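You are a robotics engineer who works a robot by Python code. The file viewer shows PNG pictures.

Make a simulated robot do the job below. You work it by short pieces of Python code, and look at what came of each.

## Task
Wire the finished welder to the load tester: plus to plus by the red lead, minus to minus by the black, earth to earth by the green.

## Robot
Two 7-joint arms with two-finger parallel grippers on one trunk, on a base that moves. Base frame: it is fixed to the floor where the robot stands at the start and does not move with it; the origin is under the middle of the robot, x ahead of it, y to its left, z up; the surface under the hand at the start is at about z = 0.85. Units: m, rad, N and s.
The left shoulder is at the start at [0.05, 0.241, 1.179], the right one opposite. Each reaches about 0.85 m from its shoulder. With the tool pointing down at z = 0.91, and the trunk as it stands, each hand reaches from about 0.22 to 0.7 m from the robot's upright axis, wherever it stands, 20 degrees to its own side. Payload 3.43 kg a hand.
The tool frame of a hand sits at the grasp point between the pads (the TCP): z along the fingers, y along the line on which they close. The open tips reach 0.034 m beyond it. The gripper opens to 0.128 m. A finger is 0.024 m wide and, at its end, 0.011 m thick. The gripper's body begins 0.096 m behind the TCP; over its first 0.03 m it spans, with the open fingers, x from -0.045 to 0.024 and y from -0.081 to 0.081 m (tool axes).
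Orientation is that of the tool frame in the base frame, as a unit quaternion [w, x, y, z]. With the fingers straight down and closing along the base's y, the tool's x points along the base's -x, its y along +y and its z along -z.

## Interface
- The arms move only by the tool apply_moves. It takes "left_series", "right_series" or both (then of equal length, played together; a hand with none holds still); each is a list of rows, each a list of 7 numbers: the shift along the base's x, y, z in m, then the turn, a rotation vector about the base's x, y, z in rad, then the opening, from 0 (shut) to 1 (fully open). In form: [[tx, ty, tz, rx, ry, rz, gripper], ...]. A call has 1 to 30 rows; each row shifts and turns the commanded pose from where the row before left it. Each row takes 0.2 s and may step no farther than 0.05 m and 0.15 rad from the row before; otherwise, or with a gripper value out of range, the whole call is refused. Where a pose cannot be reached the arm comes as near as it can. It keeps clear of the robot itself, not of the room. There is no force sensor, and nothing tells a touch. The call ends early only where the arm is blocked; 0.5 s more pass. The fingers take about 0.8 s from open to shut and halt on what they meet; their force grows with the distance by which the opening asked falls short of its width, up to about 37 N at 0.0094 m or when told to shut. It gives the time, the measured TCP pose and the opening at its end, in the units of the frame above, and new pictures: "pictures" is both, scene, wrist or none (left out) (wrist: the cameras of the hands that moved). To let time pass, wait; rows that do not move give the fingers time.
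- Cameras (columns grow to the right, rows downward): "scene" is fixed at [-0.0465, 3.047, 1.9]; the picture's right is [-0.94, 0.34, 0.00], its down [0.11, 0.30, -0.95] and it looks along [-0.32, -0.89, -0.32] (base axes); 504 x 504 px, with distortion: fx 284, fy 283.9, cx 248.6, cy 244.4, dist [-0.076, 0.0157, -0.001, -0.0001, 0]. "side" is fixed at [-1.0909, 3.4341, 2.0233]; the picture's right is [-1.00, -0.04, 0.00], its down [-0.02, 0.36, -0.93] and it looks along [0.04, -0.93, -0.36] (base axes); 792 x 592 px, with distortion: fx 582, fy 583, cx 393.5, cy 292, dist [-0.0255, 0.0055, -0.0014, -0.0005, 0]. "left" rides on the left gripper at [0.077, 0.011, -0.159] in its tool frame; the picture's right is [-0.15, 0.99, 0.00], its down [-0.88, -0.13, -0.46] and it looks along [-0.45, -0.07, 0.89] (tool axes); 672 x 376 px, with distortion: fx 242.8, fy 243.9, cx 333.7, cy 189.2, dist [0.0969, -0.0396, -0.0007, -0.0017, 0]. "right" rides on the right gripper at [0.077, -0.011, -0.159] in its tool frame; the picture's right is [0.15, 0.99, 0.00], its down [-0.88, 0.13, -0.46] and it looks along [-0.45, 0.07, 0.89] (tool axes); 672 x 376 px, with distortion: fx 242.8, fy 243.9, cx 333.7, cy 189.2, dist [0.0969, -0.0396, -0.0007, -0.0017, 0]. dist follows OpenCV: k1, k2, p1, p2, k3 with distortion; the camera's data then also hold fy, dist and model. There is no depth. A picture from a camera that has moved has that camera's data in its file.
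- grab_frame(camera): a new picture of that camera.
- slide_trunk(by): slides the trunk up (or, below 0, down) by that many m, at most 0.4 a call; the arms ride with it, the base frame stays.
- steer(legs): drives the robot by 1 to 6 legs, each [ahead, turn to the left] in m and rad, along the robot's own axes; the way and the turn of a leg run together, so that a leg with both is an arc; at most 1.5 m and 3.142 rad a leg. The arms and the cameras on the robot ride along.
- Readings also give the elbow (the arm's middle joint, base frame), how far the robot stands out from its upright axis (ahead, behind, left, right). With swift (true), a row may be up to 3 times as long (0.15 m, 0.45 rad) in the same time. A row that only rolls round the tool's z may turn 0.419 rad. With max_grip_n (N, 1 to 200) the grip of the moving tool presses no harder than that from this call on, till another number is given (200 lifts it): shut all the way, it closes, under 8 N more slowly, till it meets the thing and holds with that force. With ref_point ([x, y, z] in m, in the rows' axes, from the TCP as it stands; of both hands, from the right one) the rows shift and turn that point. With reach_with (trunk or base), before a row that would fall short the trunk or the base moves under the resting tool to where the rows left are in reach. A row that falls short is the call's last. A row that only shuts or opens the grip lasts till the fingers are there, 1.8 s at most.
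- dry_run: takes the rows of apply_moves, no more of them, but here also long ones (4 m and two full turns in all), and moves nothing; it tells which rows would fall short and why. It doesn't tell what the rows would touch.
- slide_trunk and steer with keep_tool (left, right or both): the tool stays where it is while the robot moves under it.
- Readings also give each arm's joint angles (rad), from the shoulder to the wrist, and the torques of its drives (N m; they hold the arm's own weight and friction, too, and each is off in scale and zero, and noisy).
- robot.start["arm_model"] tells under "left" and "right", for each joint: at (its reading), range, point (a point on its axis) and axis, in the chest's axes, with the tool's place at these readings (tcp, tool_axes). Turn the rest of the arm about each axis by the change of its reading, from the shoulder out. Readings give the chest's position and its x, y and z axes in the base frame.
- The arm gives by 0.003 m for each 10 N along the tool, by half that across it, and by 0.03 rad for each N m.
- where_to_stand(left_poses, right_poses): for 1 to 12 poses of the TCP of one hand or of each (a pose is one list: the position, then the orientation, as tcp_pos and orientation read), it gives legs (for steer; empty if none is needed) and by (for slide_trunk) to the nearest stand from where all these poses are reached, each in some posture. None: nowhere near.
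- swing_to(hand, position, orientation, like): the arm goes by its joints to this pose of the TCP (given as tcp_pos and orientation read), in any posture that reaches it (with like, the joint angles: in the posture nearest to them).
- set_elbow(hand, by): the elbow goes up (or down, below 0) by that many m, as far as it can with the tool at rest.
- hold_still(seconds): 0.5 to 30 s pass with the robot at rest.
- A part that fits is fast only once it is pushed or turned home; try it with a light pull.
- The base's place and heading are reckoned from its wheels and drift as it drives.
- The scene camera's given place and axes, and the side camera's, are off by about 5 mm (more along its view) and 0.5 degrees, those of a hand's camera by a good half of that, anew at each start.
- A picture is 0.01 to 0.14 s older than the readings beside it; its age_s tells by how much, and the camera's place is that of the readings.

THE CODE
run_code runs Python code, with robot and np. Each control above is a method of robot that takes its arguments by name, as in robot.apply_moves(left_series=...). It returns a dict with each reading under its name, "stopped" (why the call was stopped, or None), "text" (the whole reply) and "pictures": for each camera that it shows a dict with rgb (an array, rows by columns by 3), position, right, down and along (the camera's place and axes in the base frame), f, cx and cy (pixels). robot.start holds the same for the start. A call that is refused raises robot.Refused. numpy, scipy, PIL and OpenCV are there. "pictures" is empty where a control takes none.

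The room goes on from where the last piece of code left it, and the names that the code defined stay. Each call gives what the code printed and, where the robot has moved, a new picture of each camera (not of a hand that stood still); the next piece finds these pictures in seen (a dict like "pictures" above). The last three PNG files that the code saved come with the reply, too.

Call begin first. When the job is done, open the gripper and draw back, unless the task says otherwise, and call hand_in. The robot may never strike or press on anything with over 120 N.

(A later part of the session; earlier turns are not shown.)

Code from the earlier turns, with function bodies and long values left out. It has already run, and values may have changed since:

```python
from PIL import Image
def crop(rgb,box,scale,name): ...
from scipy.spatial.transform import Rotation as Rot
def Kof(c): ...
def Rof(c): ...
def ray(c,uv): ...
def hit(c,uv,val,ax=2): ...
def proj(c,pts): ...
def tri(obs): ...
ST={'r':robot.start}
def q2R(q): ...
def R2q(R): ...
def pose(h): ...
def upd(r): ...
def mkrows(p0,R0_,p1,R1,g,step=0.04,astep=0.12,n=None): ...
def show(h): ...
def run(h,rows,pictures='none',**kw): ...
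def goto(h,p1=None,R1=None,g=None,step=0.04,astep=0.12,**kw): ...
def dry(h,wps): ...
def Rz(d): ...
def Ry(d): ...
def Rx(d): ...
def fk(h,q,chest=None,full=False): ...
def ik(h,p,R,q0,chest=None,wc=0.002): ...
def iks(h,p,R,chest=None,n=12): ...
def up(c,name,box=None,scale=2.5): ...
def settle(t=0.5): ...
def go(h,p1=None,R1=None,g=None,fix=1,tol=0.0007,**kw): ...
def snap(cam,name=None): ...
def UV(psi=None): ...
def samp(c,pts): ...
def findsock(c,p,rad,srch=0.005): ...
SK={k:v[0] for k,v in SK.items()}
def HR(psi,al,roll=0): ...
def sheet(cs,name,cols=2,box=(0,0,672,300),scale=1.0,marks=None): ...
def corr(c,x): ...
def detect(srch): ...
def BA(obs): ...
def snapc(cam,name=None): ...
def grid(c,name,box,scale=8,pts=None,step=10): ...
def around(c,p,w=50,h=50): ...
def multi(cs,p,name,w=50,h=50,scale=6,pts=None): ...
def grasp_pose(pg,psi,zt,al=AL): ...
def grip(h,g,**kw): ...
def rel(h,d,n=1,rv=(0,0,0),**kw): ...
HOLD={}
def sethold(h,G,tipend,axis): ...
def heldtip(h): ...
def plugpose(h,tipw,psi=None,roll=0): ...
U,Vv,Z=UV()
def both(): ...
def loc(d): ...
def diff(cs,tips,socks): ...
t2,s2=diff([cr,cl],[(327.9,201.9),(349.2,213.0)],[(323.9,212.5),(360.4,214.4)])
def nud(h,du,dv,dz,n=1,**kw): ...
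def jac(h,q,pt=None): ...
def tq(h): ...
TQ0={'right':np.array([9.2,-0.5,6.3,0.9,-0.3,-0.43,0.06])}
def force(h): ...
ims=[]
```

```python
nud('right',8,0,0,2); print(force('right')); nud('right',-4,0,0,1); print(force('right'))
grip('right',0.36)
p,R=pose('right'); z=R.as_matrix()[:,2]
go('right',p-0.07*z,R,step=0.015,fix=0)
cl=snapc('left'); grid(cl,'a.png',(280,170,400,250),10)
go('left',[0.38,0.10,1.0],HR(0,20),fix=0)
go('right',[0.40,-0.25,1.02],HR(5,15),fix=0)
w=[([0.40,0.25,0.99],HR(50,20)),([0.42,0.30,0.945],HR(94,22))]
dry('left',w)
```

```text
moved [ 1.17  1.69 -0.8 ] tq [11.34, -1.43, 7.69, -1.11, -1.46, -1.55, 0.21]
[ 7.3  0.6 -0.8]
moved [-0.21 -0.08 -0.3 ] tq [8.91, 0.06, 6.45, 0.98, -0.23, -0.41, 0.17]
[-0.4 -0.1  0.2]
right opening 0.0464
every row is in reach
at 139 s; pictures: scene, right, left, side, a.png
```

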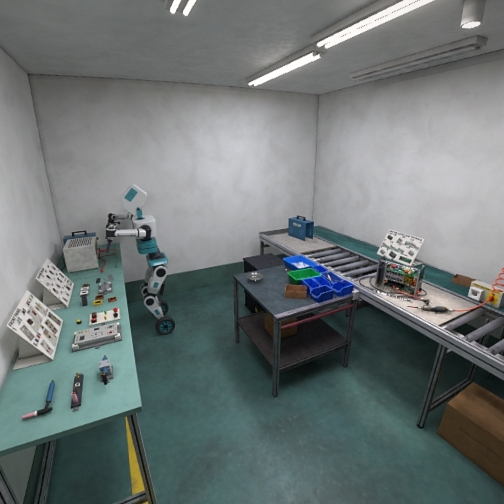

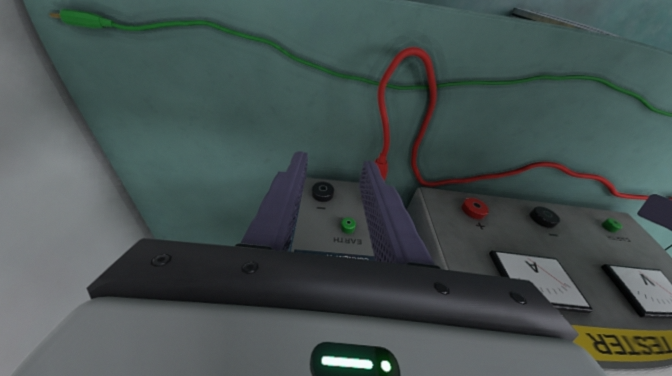

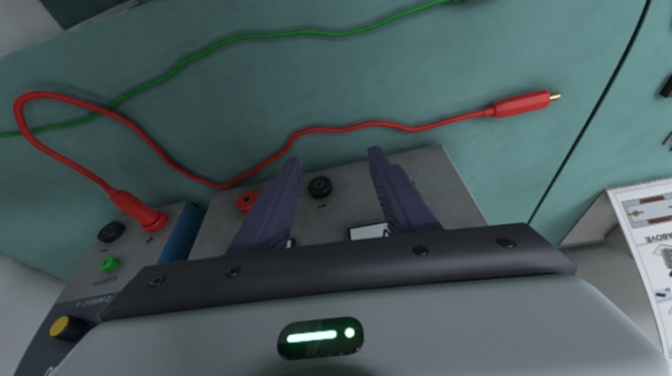

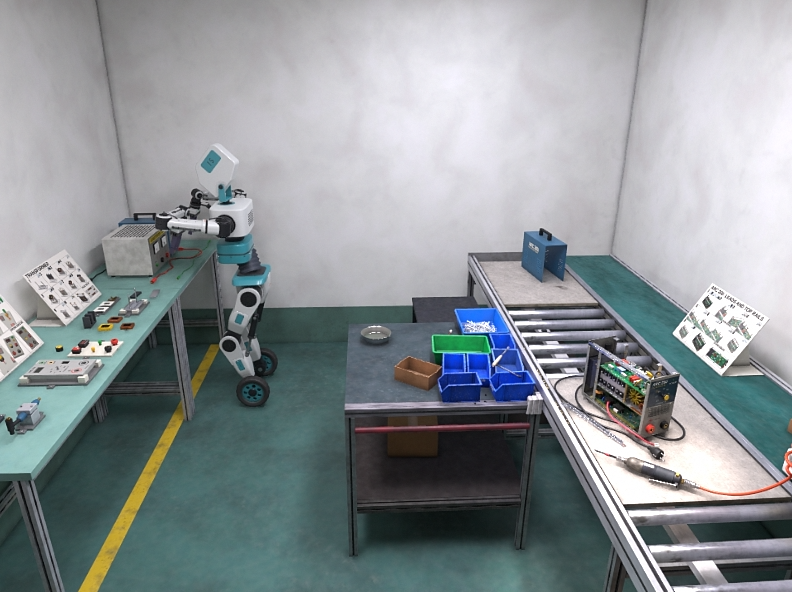

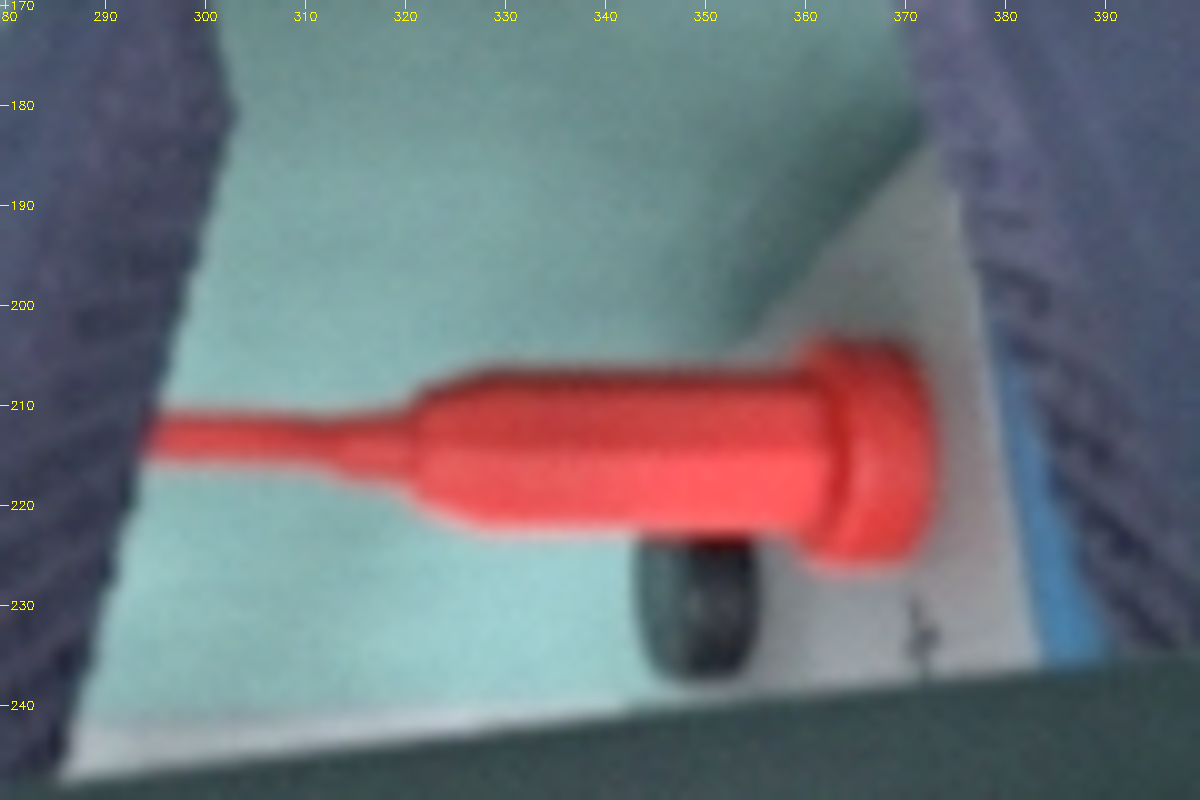

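```python
cA=snapc('left')
w=[([0.39,0.28,0.99],HR(45,5)),([0.425,0.33,0.95],HR(94,-8))]
r=dry('left',w)
if 'every row' in r['text']:
    go('left',*w[0],g=0.36,fix=0); cB=snapc('left'); go('left',*w[1]); cC=snapc('left'); show('left')
    multi([cB,cC],[0.432,0.33,0.862],'a.png',50,50,7,pts=[[0.4285,0.365,0.862],[0.434,0.2928,0.862]])
```

```text
every row is in reach
left t 145.2 p [0.4247 0.3308 0.9512] x [ 0.067 -0.988  0.141] z [ 0.008 -0.141 -0.99 ] open 0.046 q [1.559, 0.833, -1.543, 1.703, 1.662, -1.487, 2.407] elb [0.1935, 0.5577, 1.1785]
[(292, 123), (277, 106)] 7
at 145 s; pictures: scene, left, side, a.png
```

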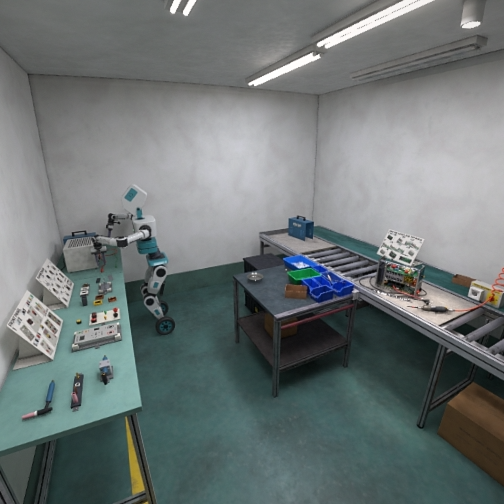

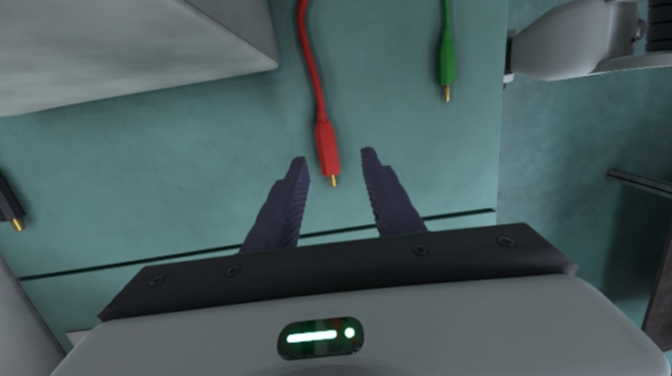

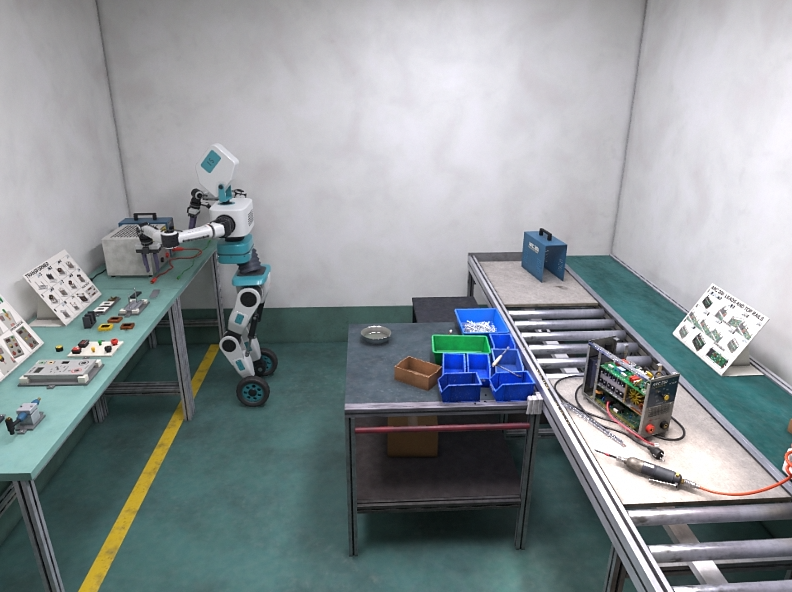

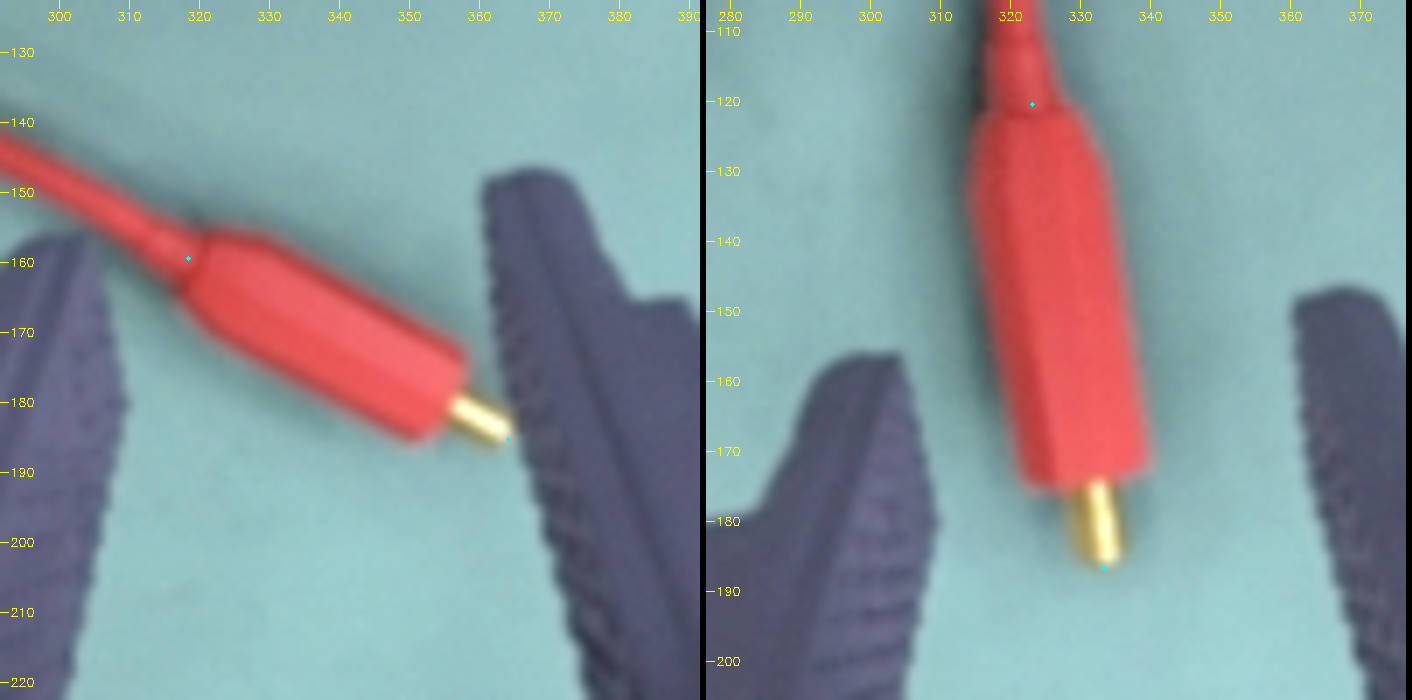

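```python
pg=np.array([0.4322,0.3215,0.862])
pt,Rg=grasp_pose(pg,94.3,0.8895,-8)
go('left',pt,Rg,step=0.012,fix=1); grip('left',0.2); grip('left',0.0)
pg2=np.array([0.395,0.325,0.862]); pt2,Rg2=grasp_pose(pg2,72,0.890,-8)
rel('left',[0,0,0.01],2)
go('left',pt2+[0,0,0.01],Rg2,step=0.012,astep=0.06,fix=0); go('left',pt2,Rg2,step=0.005,fix=0)
grip('left',0.36)
rel('left',[0,0,0.04],3)
pt3,Rg3=grasp_pose(pg2,72,0.889,22)
r=dry('left',[(pt3+[0,0,0.035],Rg3),(pt3,Rg3)])
cB=snapc('left')
if 'every row' in r['text']:
    go('left',pt3+[0,0,0.035],Rg3); show('left')
cC=snapc('left')
def dirv(psi): return np.array([np.cos(np.radians(psi)),np.sin(np.radians(psi)),0])
multi([cB,cC],pg2,'a.png',50,50,7,pts=[pg2+0.043*dirv(72),pg2-0.029*dirv(72)])
```

```text
left opening 0.0259
left opening 0.0192
left opening 0.0462
every row is in reach
left t 161.6 p [0.3929 0.3166 0.925 ] x [-0.294 -0.878 -0.377] z [ 0.113  0.36  -0.926] open 0.0462 q [1.593, 0.592, -1.731, 1.913, 1.304, -1.733, 2.473] elb [0.2462, 0.5029, 1.1873]
[(283, 104), (279, 86)] 7
at 162 s; pictures: scene, left, side, a.png
```

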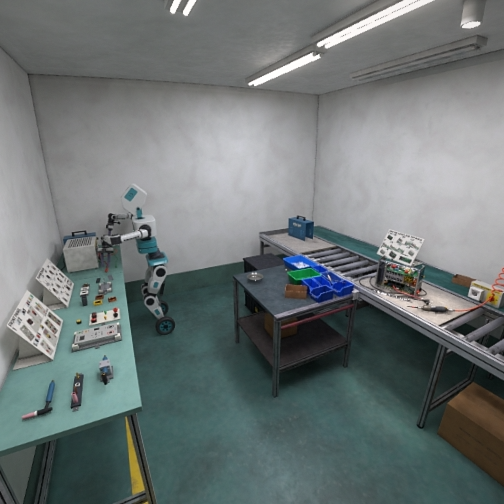

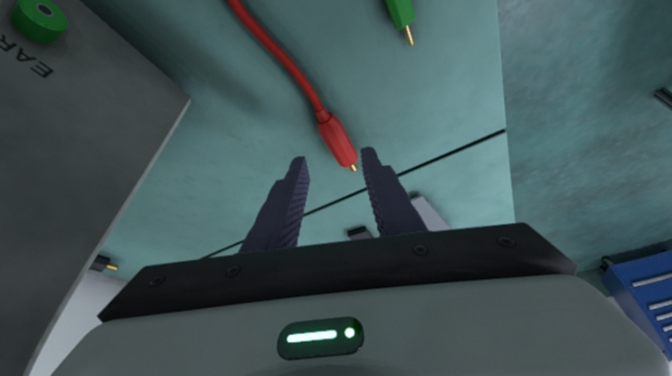

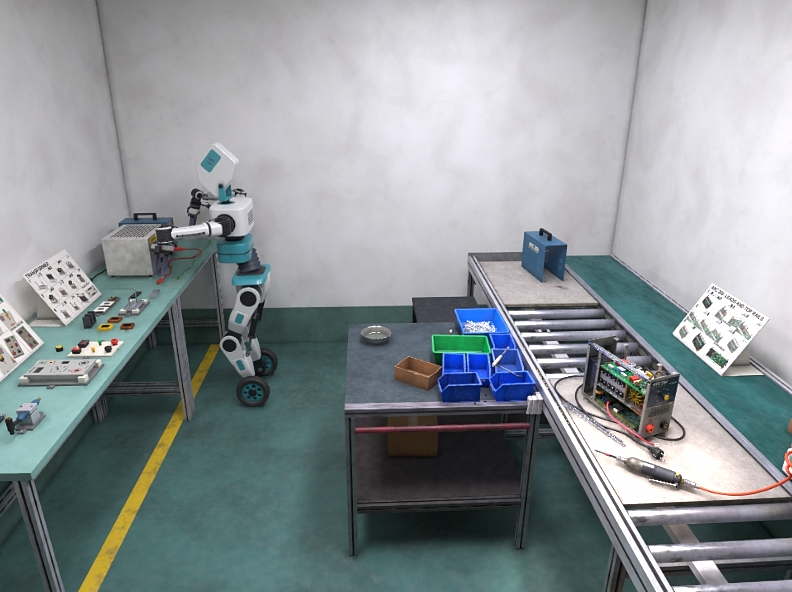

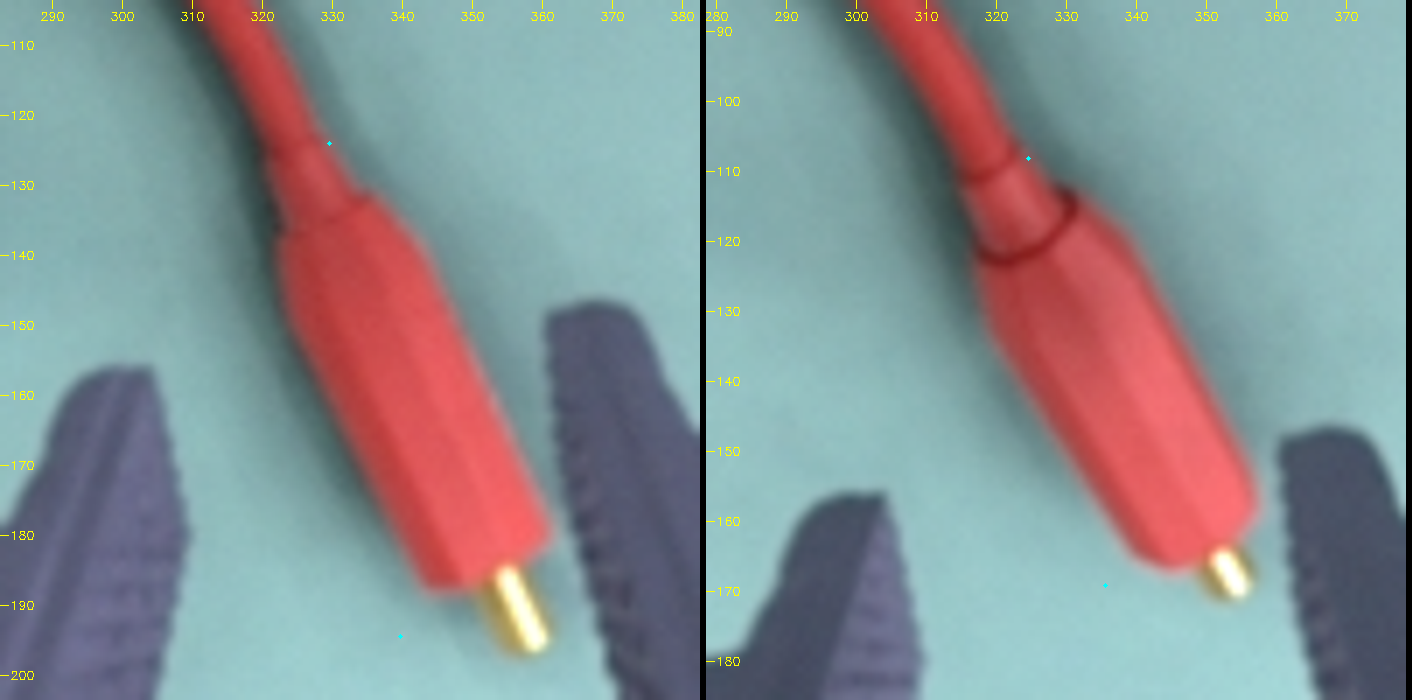

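```python
def plug_from(cs,tips,rings,zc=0.862):
    t,e=tri(list(zip(cs,tips))) if len(cs)>1 else (None,None); b,e2=tri(list(zip(cs,rings))) if len(cs)>1 else (None,None)
    print('tri',t,e,b,e2)
    t=np.mean([hit(c,u,zc) for c,u in zip(cs,tips)],0); b=np.mean([hit(c,u,zc) for c,u in zip(cs,rings)],0)
    ax=(t-b)/np.linalg.norm(t-b); psi=np.degrees(np.arctan2(ax[1],ax[0])); print('plane',t,b,'len',np.linalg.norm(t-b),'psi',psi)
    return t,b,ax,psi
te,bk,ax,psi=plug_from([cB,cC],[(358,196),(354,168.8)],[(327.8,134),(324,116.8)])
pg=bk+ax*0.028
pt,Rg=grasp_pose(pg,psi,0.8885,22); print(pt)
def toolpts(p,R):
    return {n:(p+R.apply(v)).round(3) for n,v in dict(camA=[0.1,-0.02,-0.17],camB=[0.1,0.03,-0.17],bodyA=[0.024,0.081,-0.11],bodyB=[0.024,-0.081,-0.11],wrist=[0,0,-0.237]).items()}
print(toolpts(pt,Rg))
print('tester corner',hit(cC,(190,99),0.86))
r=dry('left',[(pt+[0,0,0.03],Rg),(pt,Rg)])
```

```text
tri [0.3914 0.3766 0.8605] [array([ 0.3, -0. ]), array([-0.3,  0. ])] [0.3913 0.3053 0.8601] [array([ 0.6, -0.1]), array([-0.7,  0.1])]
plane [0.3911 0.3756 0.862 ] [0.391  0.3047 0.862 ] len 0.07090411629093268 psi 89.90068277546486
[0.391  0.322  0.8885]
{'camA': array([0.411, 0.166, 1.009]), 'camB': array([0.361, 0.166, 1.009]), 'bodyA': array([0.31 , 0.259, 0.981]), 'bodyB': array([0.472, 0.258, 0.981]), 'wrist': array([0.391, 0.233, 1.108])}
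tester corner [0.477  0.2443 0.86  ]
every row is in reach
at 162 s; pictures: scene, side
```

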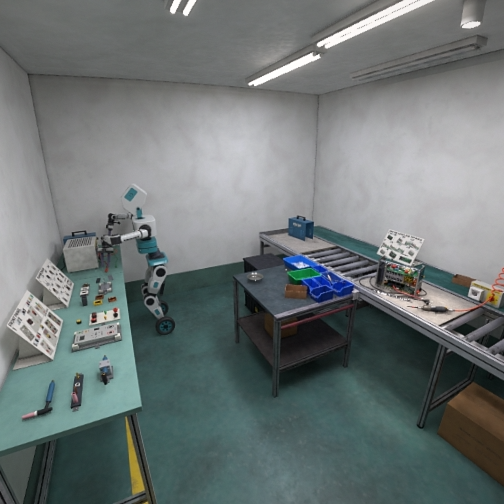

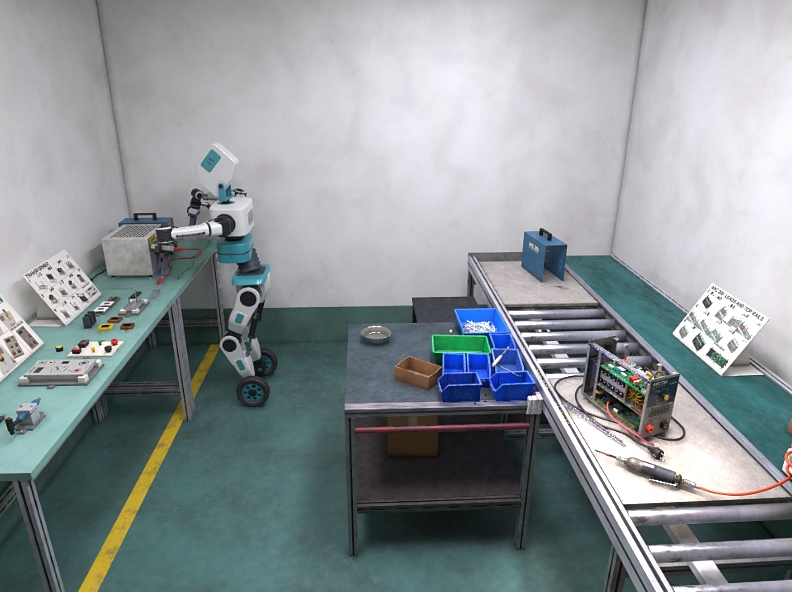

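```python
pt,Rg=grasp_pose(pg,88.5,0.8885,22)
go('left',pt+[0,0,0.03],Rg,fix=0); go('left',pt,Rg,step=0.008,fix=2); show('left'); print(tq('left'))
c0=snapc('left')
grip('left',0.2); grip('left',0.0); G0=pose('left'); c1=snapc('left')
rel('left',[-0.005,0,0.04],4); c2=snapc('left'); show('left')
Image.fromarray(np.hstack([grid(c,None,(295,115,375,220),6,pts=[te,bk] if c is not c2 else None) for c in (c0,c1,c2)])).save('a.png')
```

```text
left t 164.7 p [0.3907 0.3216 0.8883] x [-0.023 -0.929 -0.369] z [ 0.01   0.369 -0.929] open 0.0462 q [1.515, 0.562, -1.733, 1.801, 1.316, -1.737, 2.698] elb [0.2497, 0.496, 1.1635]
[13.85  1.23  5.75  0.79 -0.32 -0.41 -0.07]
left opening 0.0252
left opening 0.0192
left t 169.0 p [0.386  0.3223 0.9276] x [-0.024 -0.929 -0.369] z [ 0.005  0.369 -0.929] open 0.0192 q [1.573, 0.579, -1.679, 1.838, 1.386, -1.813, 2.697] elb [0.2464, 0.4982, 1.1777]
at 169 s; pictures: scene, left, side, a.png
```

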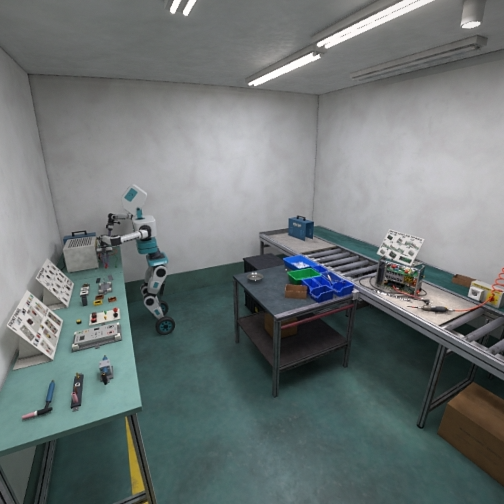

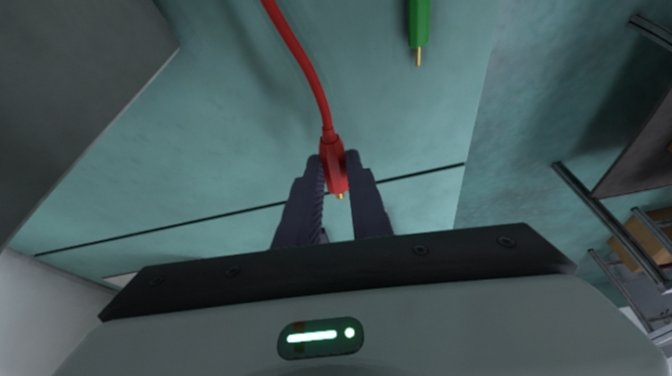

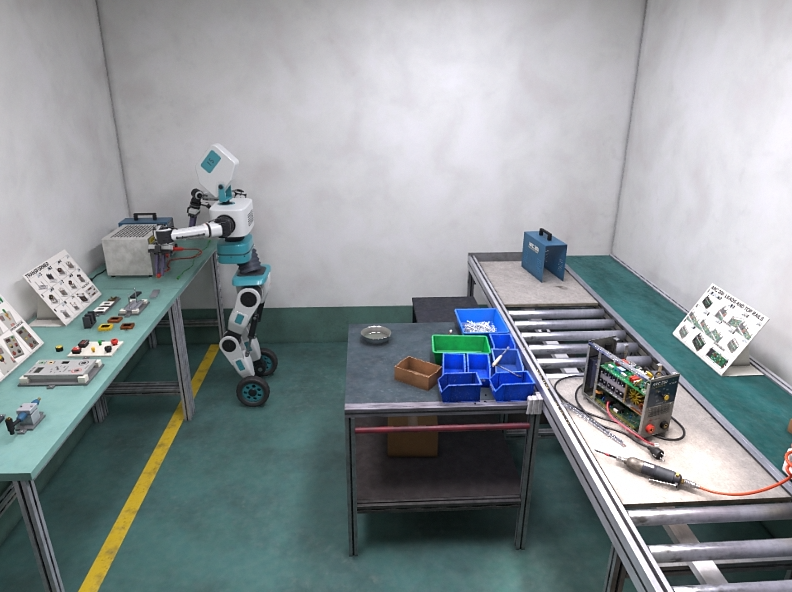

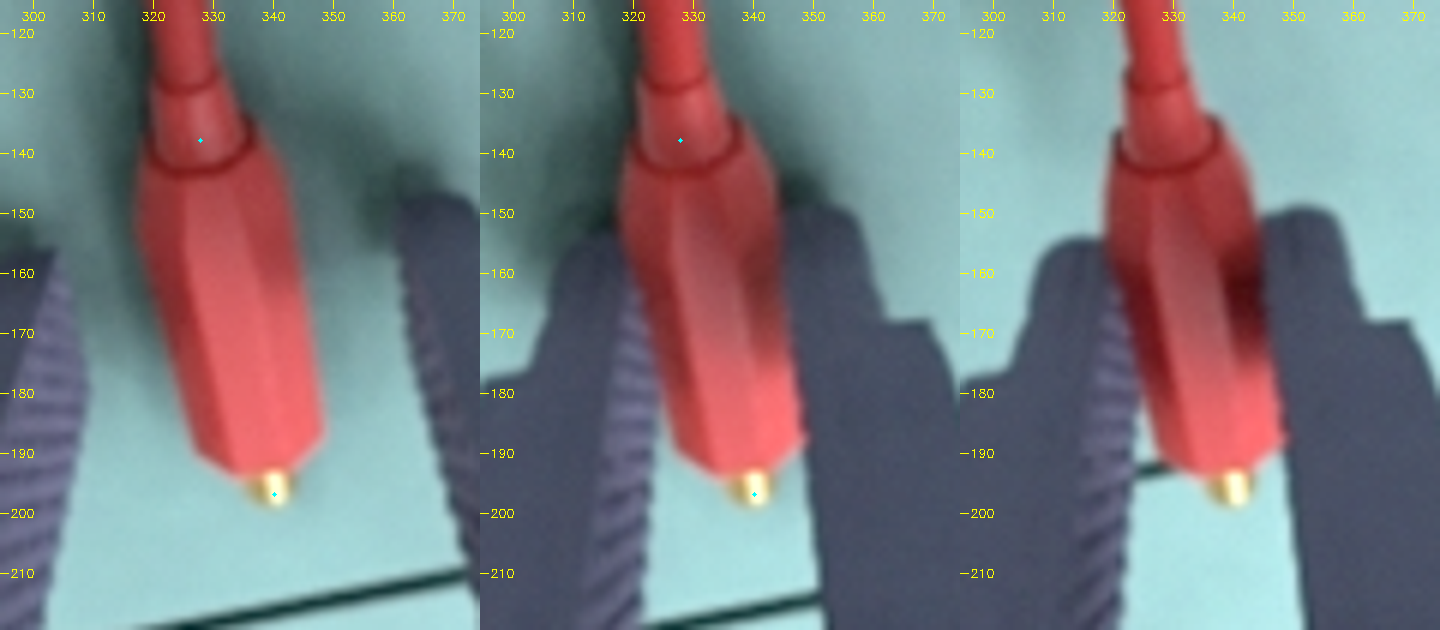

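```python
sethold('left',G0,pg+dirv(88.5)*0.0425,dirv(88.5)); print(HOLD['left'])
go('right',[0.33,-0.25,1.25],HR(5,30),fix=0); show('right')
o=iks('right',[0.33,-0.25,1.25],HR(5,30))
print(); o2=iks('right',[0.40,-0.17,0.95],HR(72,38))
```

```text
{'tip': array([-0.04  , -0.0001,  0.0441]), 'ax': array([-0.9292, -0.0015,  0.3695])}
right t 171.3 p [ 0.3315 -0.2484  1.2487] x [-0.867 -0.069 -0.494] z [ 0.492  0.043 -0.87 ] open 0.0464 q [2.232, 1.361, -1.161, 2.107, -1.246, 2.025, -2.3] elb [0.1295, -0.4511, 1.2382]
right [ 0.52  2.02  0.32  2.11 -1.04  1.59 -2.52] margin 0.41 elbow [ 0.016 -0.44   1.315]
right [ 0.54  2.05  0.28  2.11  2.12 -1.56  0.61] margin 0.41 elbow [ 0.008 -0.436  1.321]

right [ 0.82  1.53 -0.96  2.05 -1.19  0.95  2.33] margin 0.46 elbow [ 0.101 -0.464  1.171]
right [ 2.22 -0.1   2.4   2.05 -1.69 -1.31 -2.79] margin 0.16 elbow [ 0.293 -0.117  1.359]
right [-0.37  1.97 -0.04  2.05 -0.67  0.6   1.96] margin 0.46 elbow [ 0.131 -0.438  1.289]
right [-0.49  2.45 -0.26  2.05 -2.7  -0.53 -2.13] margin 0.11 elbow [ 0.188 -0.347  1.383]
right [ 0.09  1.4  -0.14  2.05  1.83 -1.1  -0.76] margin 0.46 elbow [ 0.096 -0.46   1.129]
at 171 s; pictures: scene, right, side
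```

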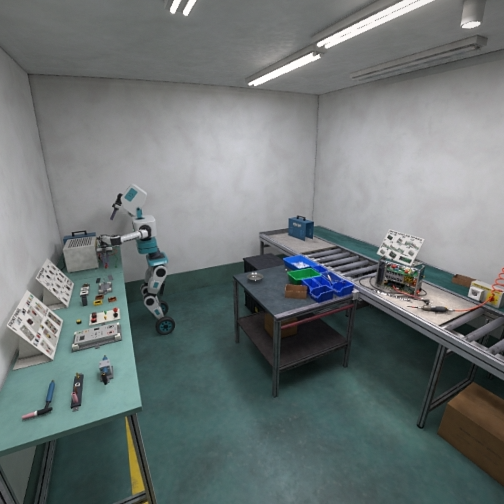

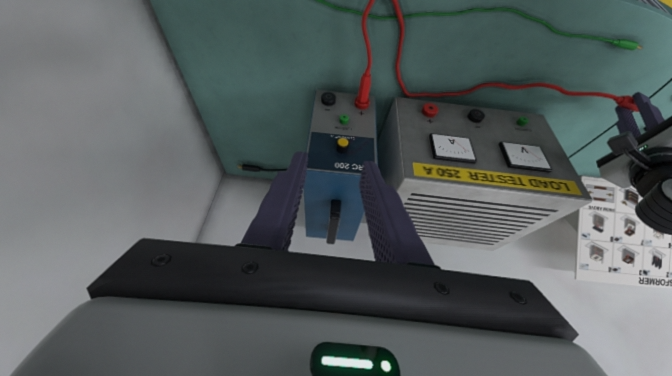

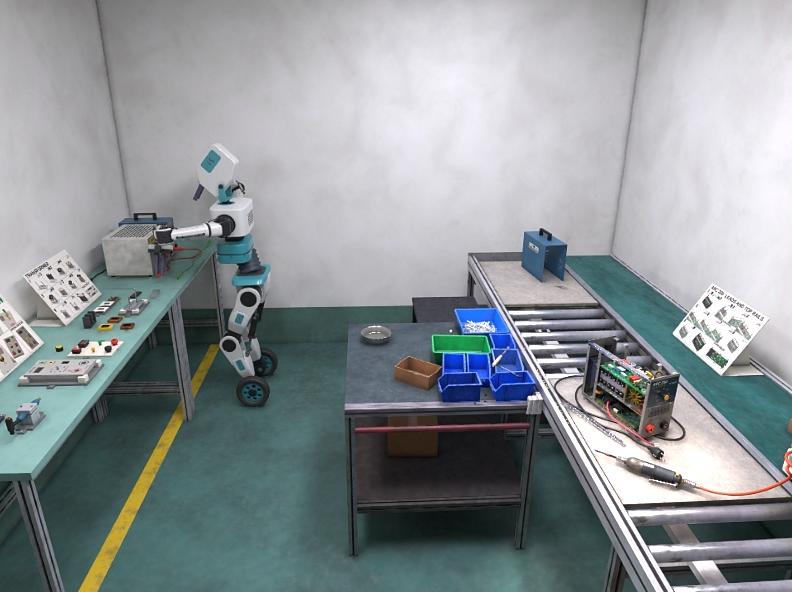

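```python
qc=np.array(ST['r']['right_joint angles'])
qa=np.array([2.0,1.0,-1.45,1.45,-1.25,0.5,-2.3]); qb=qa.copy(); qb[4]+=np.pi; qb[5]*=-1; qb[6]+=np.pi
for q in [qc*(1-s)+qa*s for s in (0,.33,.66,1)]+[qa*(1-s)+qb*s for s in (.25,.5,.75,1)]:
    p,A,pts=fk('right',q,full=True); print(p.round(3),A[:,2].round(2),'wrist',pts[5].round(3),'elb',pts[3].round(3))
```

```text
[ 0.33  -0.248  1.25 ] [ 0.49  0.04 -0.87] wrist [ 0.213 -0.258  1.455] elb [ 0.13  -0.451  1.24 ]
[ 0.431 -0.158  1.296] [ 0.57  0.44 -0.69] wrist [ 0.296 -0.261  1.46 ] elb [ 0.164 -0.436  1.253]
[ 0.535 -0.108  1.356] [ 0.67  0.64 -0.37] wrist [ 0.378 -0.26   1.444] elb [ 0.198 -0.416  1.261]
[ 0.64  -0.11   1.411] [0.78 0.62 0.01] wrist [ 0.456 -0.257  1.41 ] elb [ 0.231 -0.392  1.262]
[ 0.607 -0.094  1.488] [0.64 0.69 0.33] wrist [ 0.456 -0.257  1.41 ] elb [ 0.231 -0.392  1.262]
[ 0.625 -0.138  1.523] [0.72 0.5  0.48] wrist [ 0.456 -0.257  1.41 ] elb [ 0.231 -0.392  1.262]
[ 0.659 -0.158  1.479] [0.86 0.42 0.29] wrist [ 0.456 -0.257  1.41 ] elb [ 0.231 -0.392  1.262]
[ 0.64  -0.11   1.411] [0.78 0.62 0.01] wrist [ 0.456 -0.257  1.41 ] elb [ 0.231 -0.392  1.262]
at 171 s; pictures: none, as the robot has not moved
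```

```python
def swing(h,q):
    p,A=fk(h,q); r=upd(robot.swing_to(hand=h,position=[float(v) for v in p],orientation=R2q(Rot.from_matrix(A)),like=[float(v) for v in q])); settle(); show(h); return r
swing('right',qa); swing('right',qb)
r=dry('right',[([0.42,-0.22,1.26],HR(10,35)),([0.38,-0.25,1.08],HR(30,30)),([0.39,-0.2,0.99],HR(72,38))])
```

```text
right t 174.4 p [ 0.6417 -0.1099  1.4106] x [-0.508  0.637 -0.58 ] z [0.781 0.624 0.001] open 0.0464 q [2.004, 1.0, -1.449, 1.447, -1.246, 0.51, -2.304] elb [0.2295, -0.394, 1.2601]
right t 179.6 p [ 0.6416 -0.1099  1.4102] x [-0.506  0.64  -0.578] z [0.782 0.623 0.005] open 0.0464 q [2.075, 0.998, -1.559, 1.445, 1.963, -0.463, 0.81] elb [0.2272, -0.3881, 1.2716]
every row is in reach
at 180 s; pictures: scene, right, side
```

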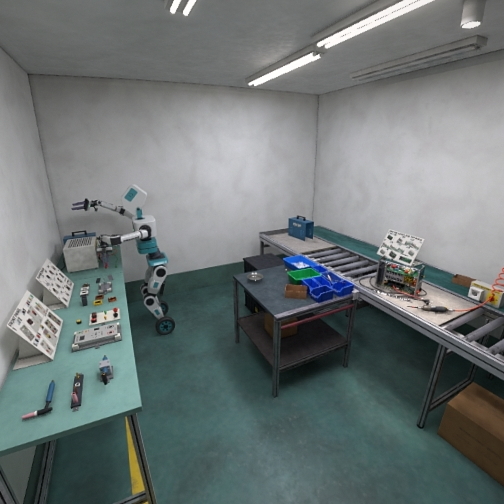

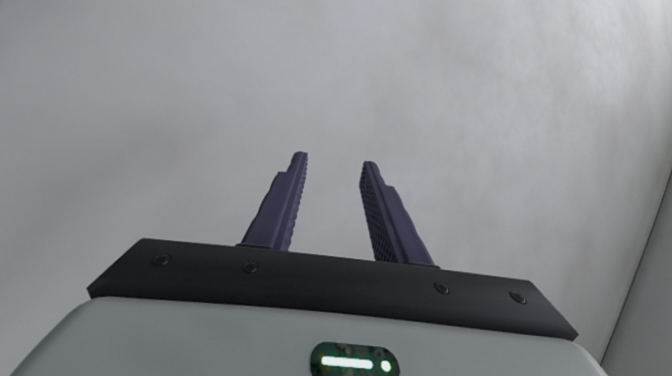

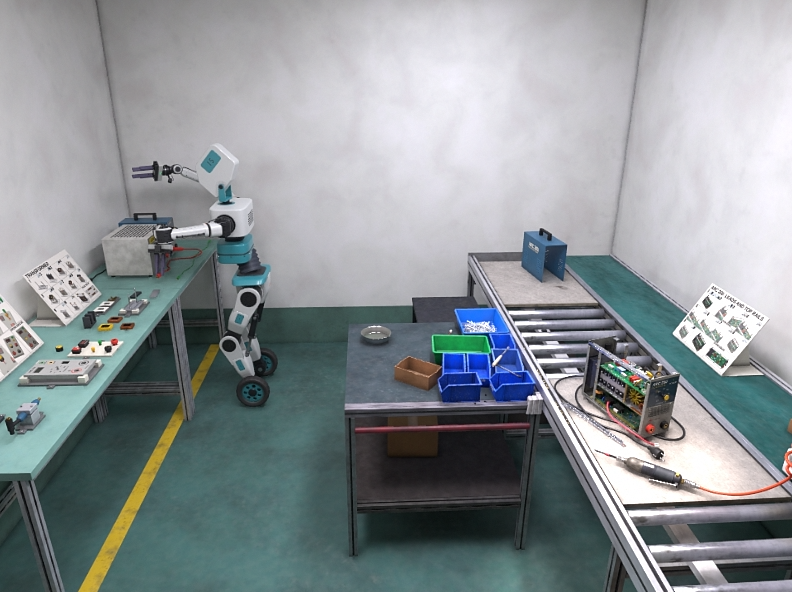

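```python
goto('right',[0.42,-0.22,1.26],HR(10,35)); go('right',[0.38,-0.25,1.08],HR(30,30),fix=0); show('right')
ws=[plugpose('left',[0.405,0.34,0.92],60),plugpose('left',[0.42,0.2,0.925],25),plugpose('left',[0.44,0.05,0.92],10),plugpose('left',SK['T+']-0.02*U)]
r=dry('left',ws)
if 'every row' in r['text']:
    for w in ws[:-1]: goto('left',*w,step=0.025,astep=0.08)
    go('left',*ws[-1],step=0.02,astep=0.08); show('left')
snapc('right');
```

```text
right t 184.2 p [ 0.3809 -0.2507  1.0799] x [-0.756 -0.436 -0.488] z [ 0.42   0.249 -0.873] open 0.0464 q [2.183, 1.689, -1.709, 2.227, 1.737, -1.477, 0.157] elb [0.0599, -0.4684, 1.1614]
every row is in reach
left t 192.5 p [ 0.4103 -0.0359  0.9313] x [-0.926 -0.097 -0.366] z [ 0.364  0.035 -0.931] open 0.0192 q [1.562, -0.251, -1.662, 1.391, 1.203, -1.513, 1.674] elb [0.2987, 0.2521, 1.179]
at 192 s; pictures: scene, right, left, side
```

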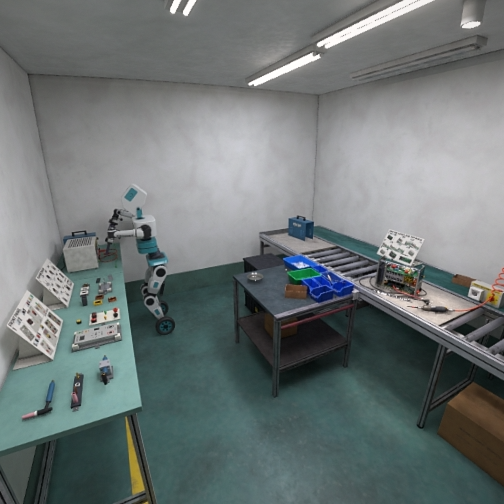

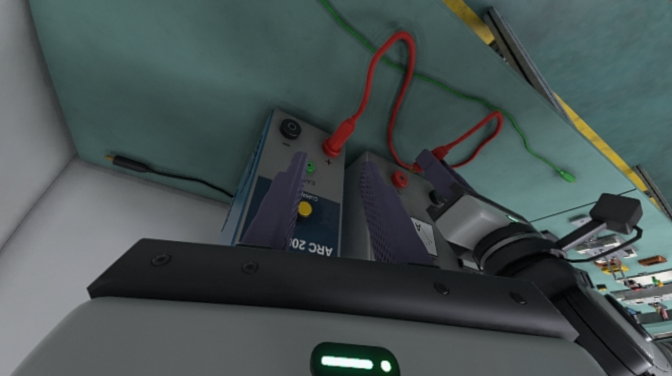

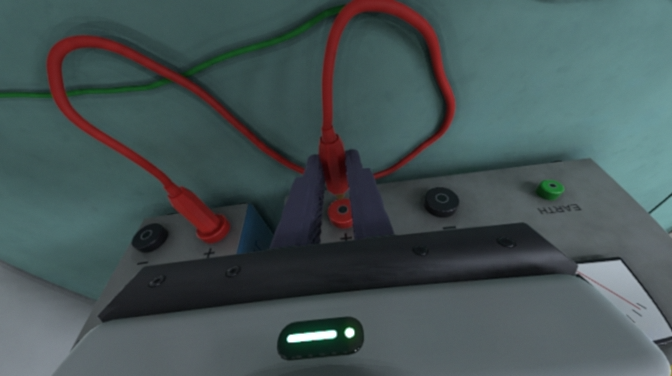

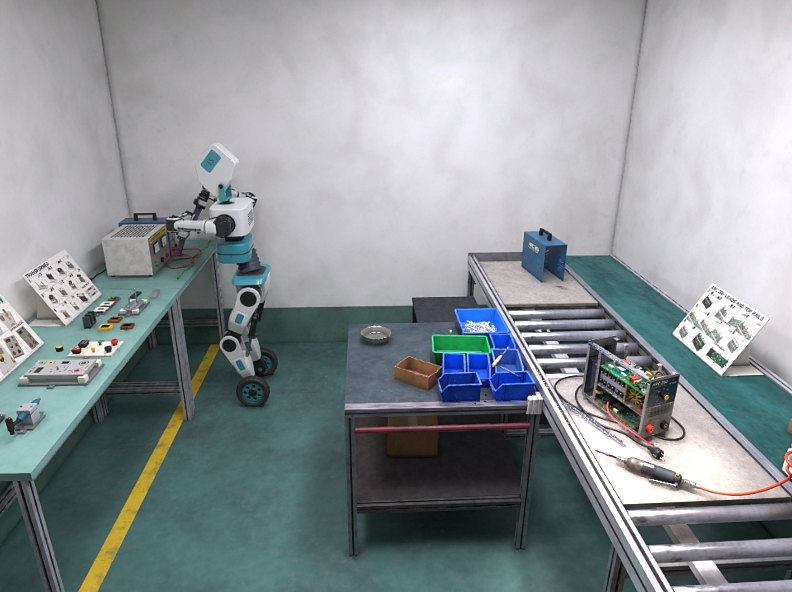

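```python
w=[([0.39,-0.2,0.99],HR(72,38)),([0.41,-0.15,0.955],HR(72,38))]
r=dry('right',w)
if 'every row' in r['text']:
    goto('right',*w[0],g=0.45); go('right',*w[1],fix=0,step=0.02); show('right')
def look(h,k,name='a.png',w=34,hh=30,scale=10,pin=0.016):
    cr,cl=both(); cs=[cl,cr] if h=='left' else [cr,cl]
    t,a=heldtip(h); print('pred sock-tip',loc(SK[k]-t).round(2),'axis',loc(a).round(0))
    print('pred px tip',[proj(c,t)[0].round(1) for c in cs],'sock',[proj(c,SK[k])[0].round(1) for c in cs])
    multi(cs,(SK[k]+t)/2-0.004*a,name,w,hh,scale,pts=[t,t-pin*a,SK[k]]); return cs
cs=look('left','T+')
print([findsock(c,SK['T+'],r_,0.002) for c,r_ in zip(cs,(0.006,0.009))])
```

```text
every row is in reach
right t 196.1 p [ 0.4081 -0.1502  0.9562] x [-0.241 -0.752 -0.614] z [ 0.19   0.584 -0.789] open 0.0572 q [1.963, 1.47, -2.126, 2.059, 1.974, -0.881, -0.771] elb [0.121, -0.4563, 1.1918]
pred sock-tip [20.63  1.14  1.56] axis [1000.    4.   -4.]
pred px tip [array([339.6, 195.9]), array([313.1, 190.7])] sock [array([343. , 209.6]), array([298.8, 192.9])]
[(306, 170), (274, 161)] 10
[(array([342.175 , 208.8982]), np.float64(0.018182517825084652)), (array([299.2097, 193.1696]), np.float64(0.05147224616326403))]
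at 197 s; pictures: scene, right, side, a.png
```

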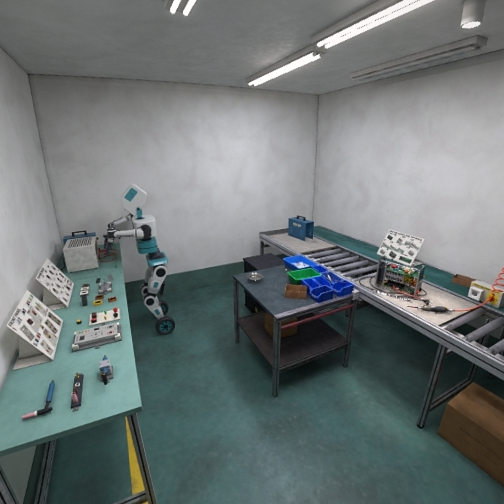

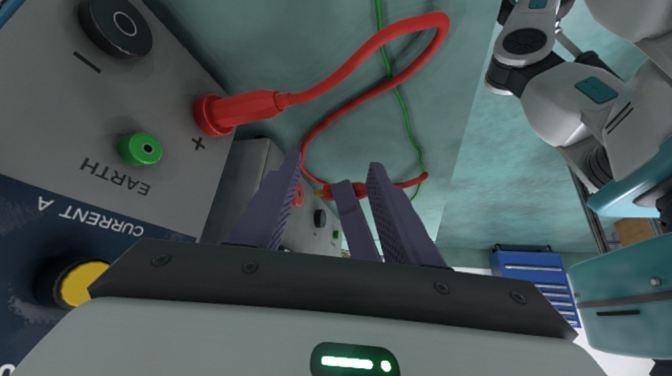

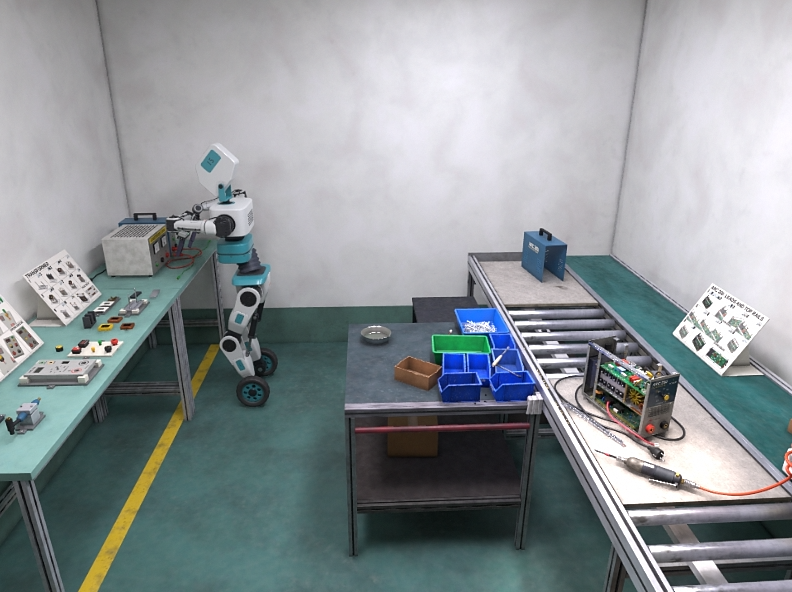

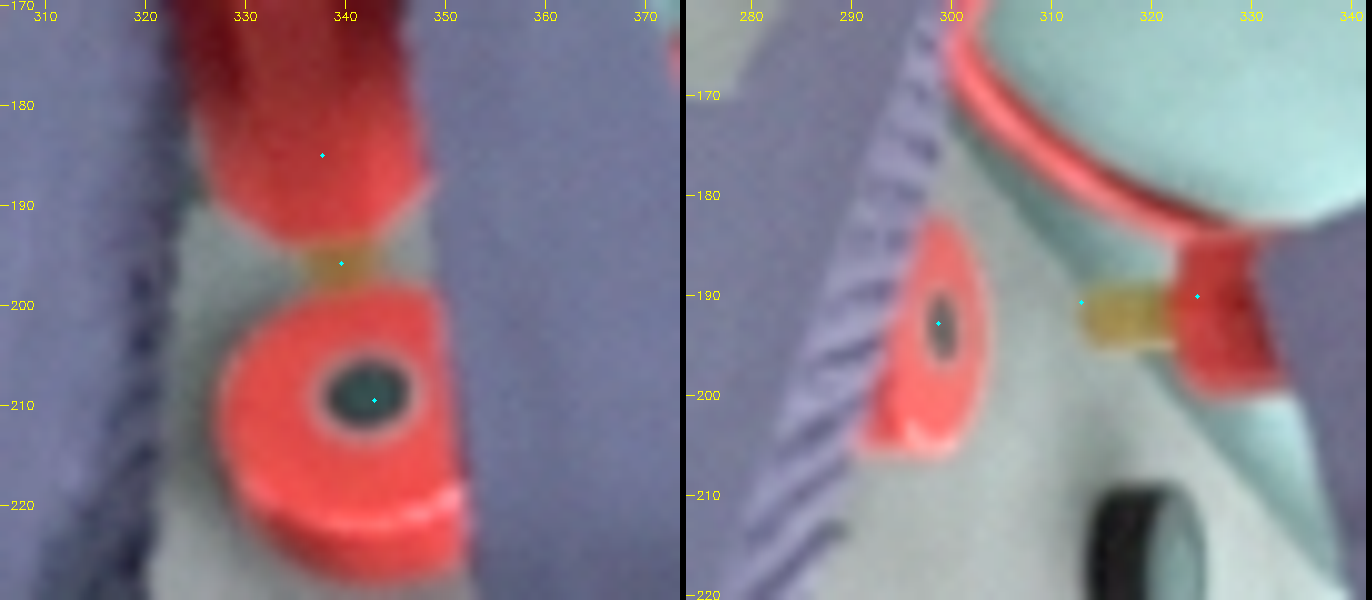

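```python
def calib(h,k,cs,tips,socks):
    t,s=diff(cs,tips,socks); p,R=pose(h); HOLD[h]['tip']=R.inv().apply(t-p); SK[k]=s; return loc(s-t)
d=calib('left','T+',cs,[(339.6,195.7),(313.9,192.4)],[(342.2,208.9),(299.2,193.2)])
nud('left',d[0]-5,d[1],d[2],4)
cs=look('left','T+',w=28,hh=26,scale=12)
```

```text
tip [ 0.4616 -0.0306  0.9069] [array([0.1, 0.6]), array([ 0.3, -0.3])] sock [ 0.4827 -0.0281  0.9069] [array([0.1, 0.4]), array([ 0.2, -0.2])] 
sock-tip mm (u,v,z) [21.15  0.38  0.08]
moved [16.31  1.32  1.9 ] tq [13.21, 0.32, 6.03, 0.2, -0.54, 0.04, 0.0]
pred sock-tip [ 4.84 -0.93 -1.82] axis [1000.    4.   -4.]
pred px tip [array([339.1, 196.5]), array([302.9, 194.4])] sock [array([338.6, 198.3]), array([299.4, 193. ])]
[(310, 168), (275, 167)] 12
at 199 s; pictures: scene, left, side, a.png
```

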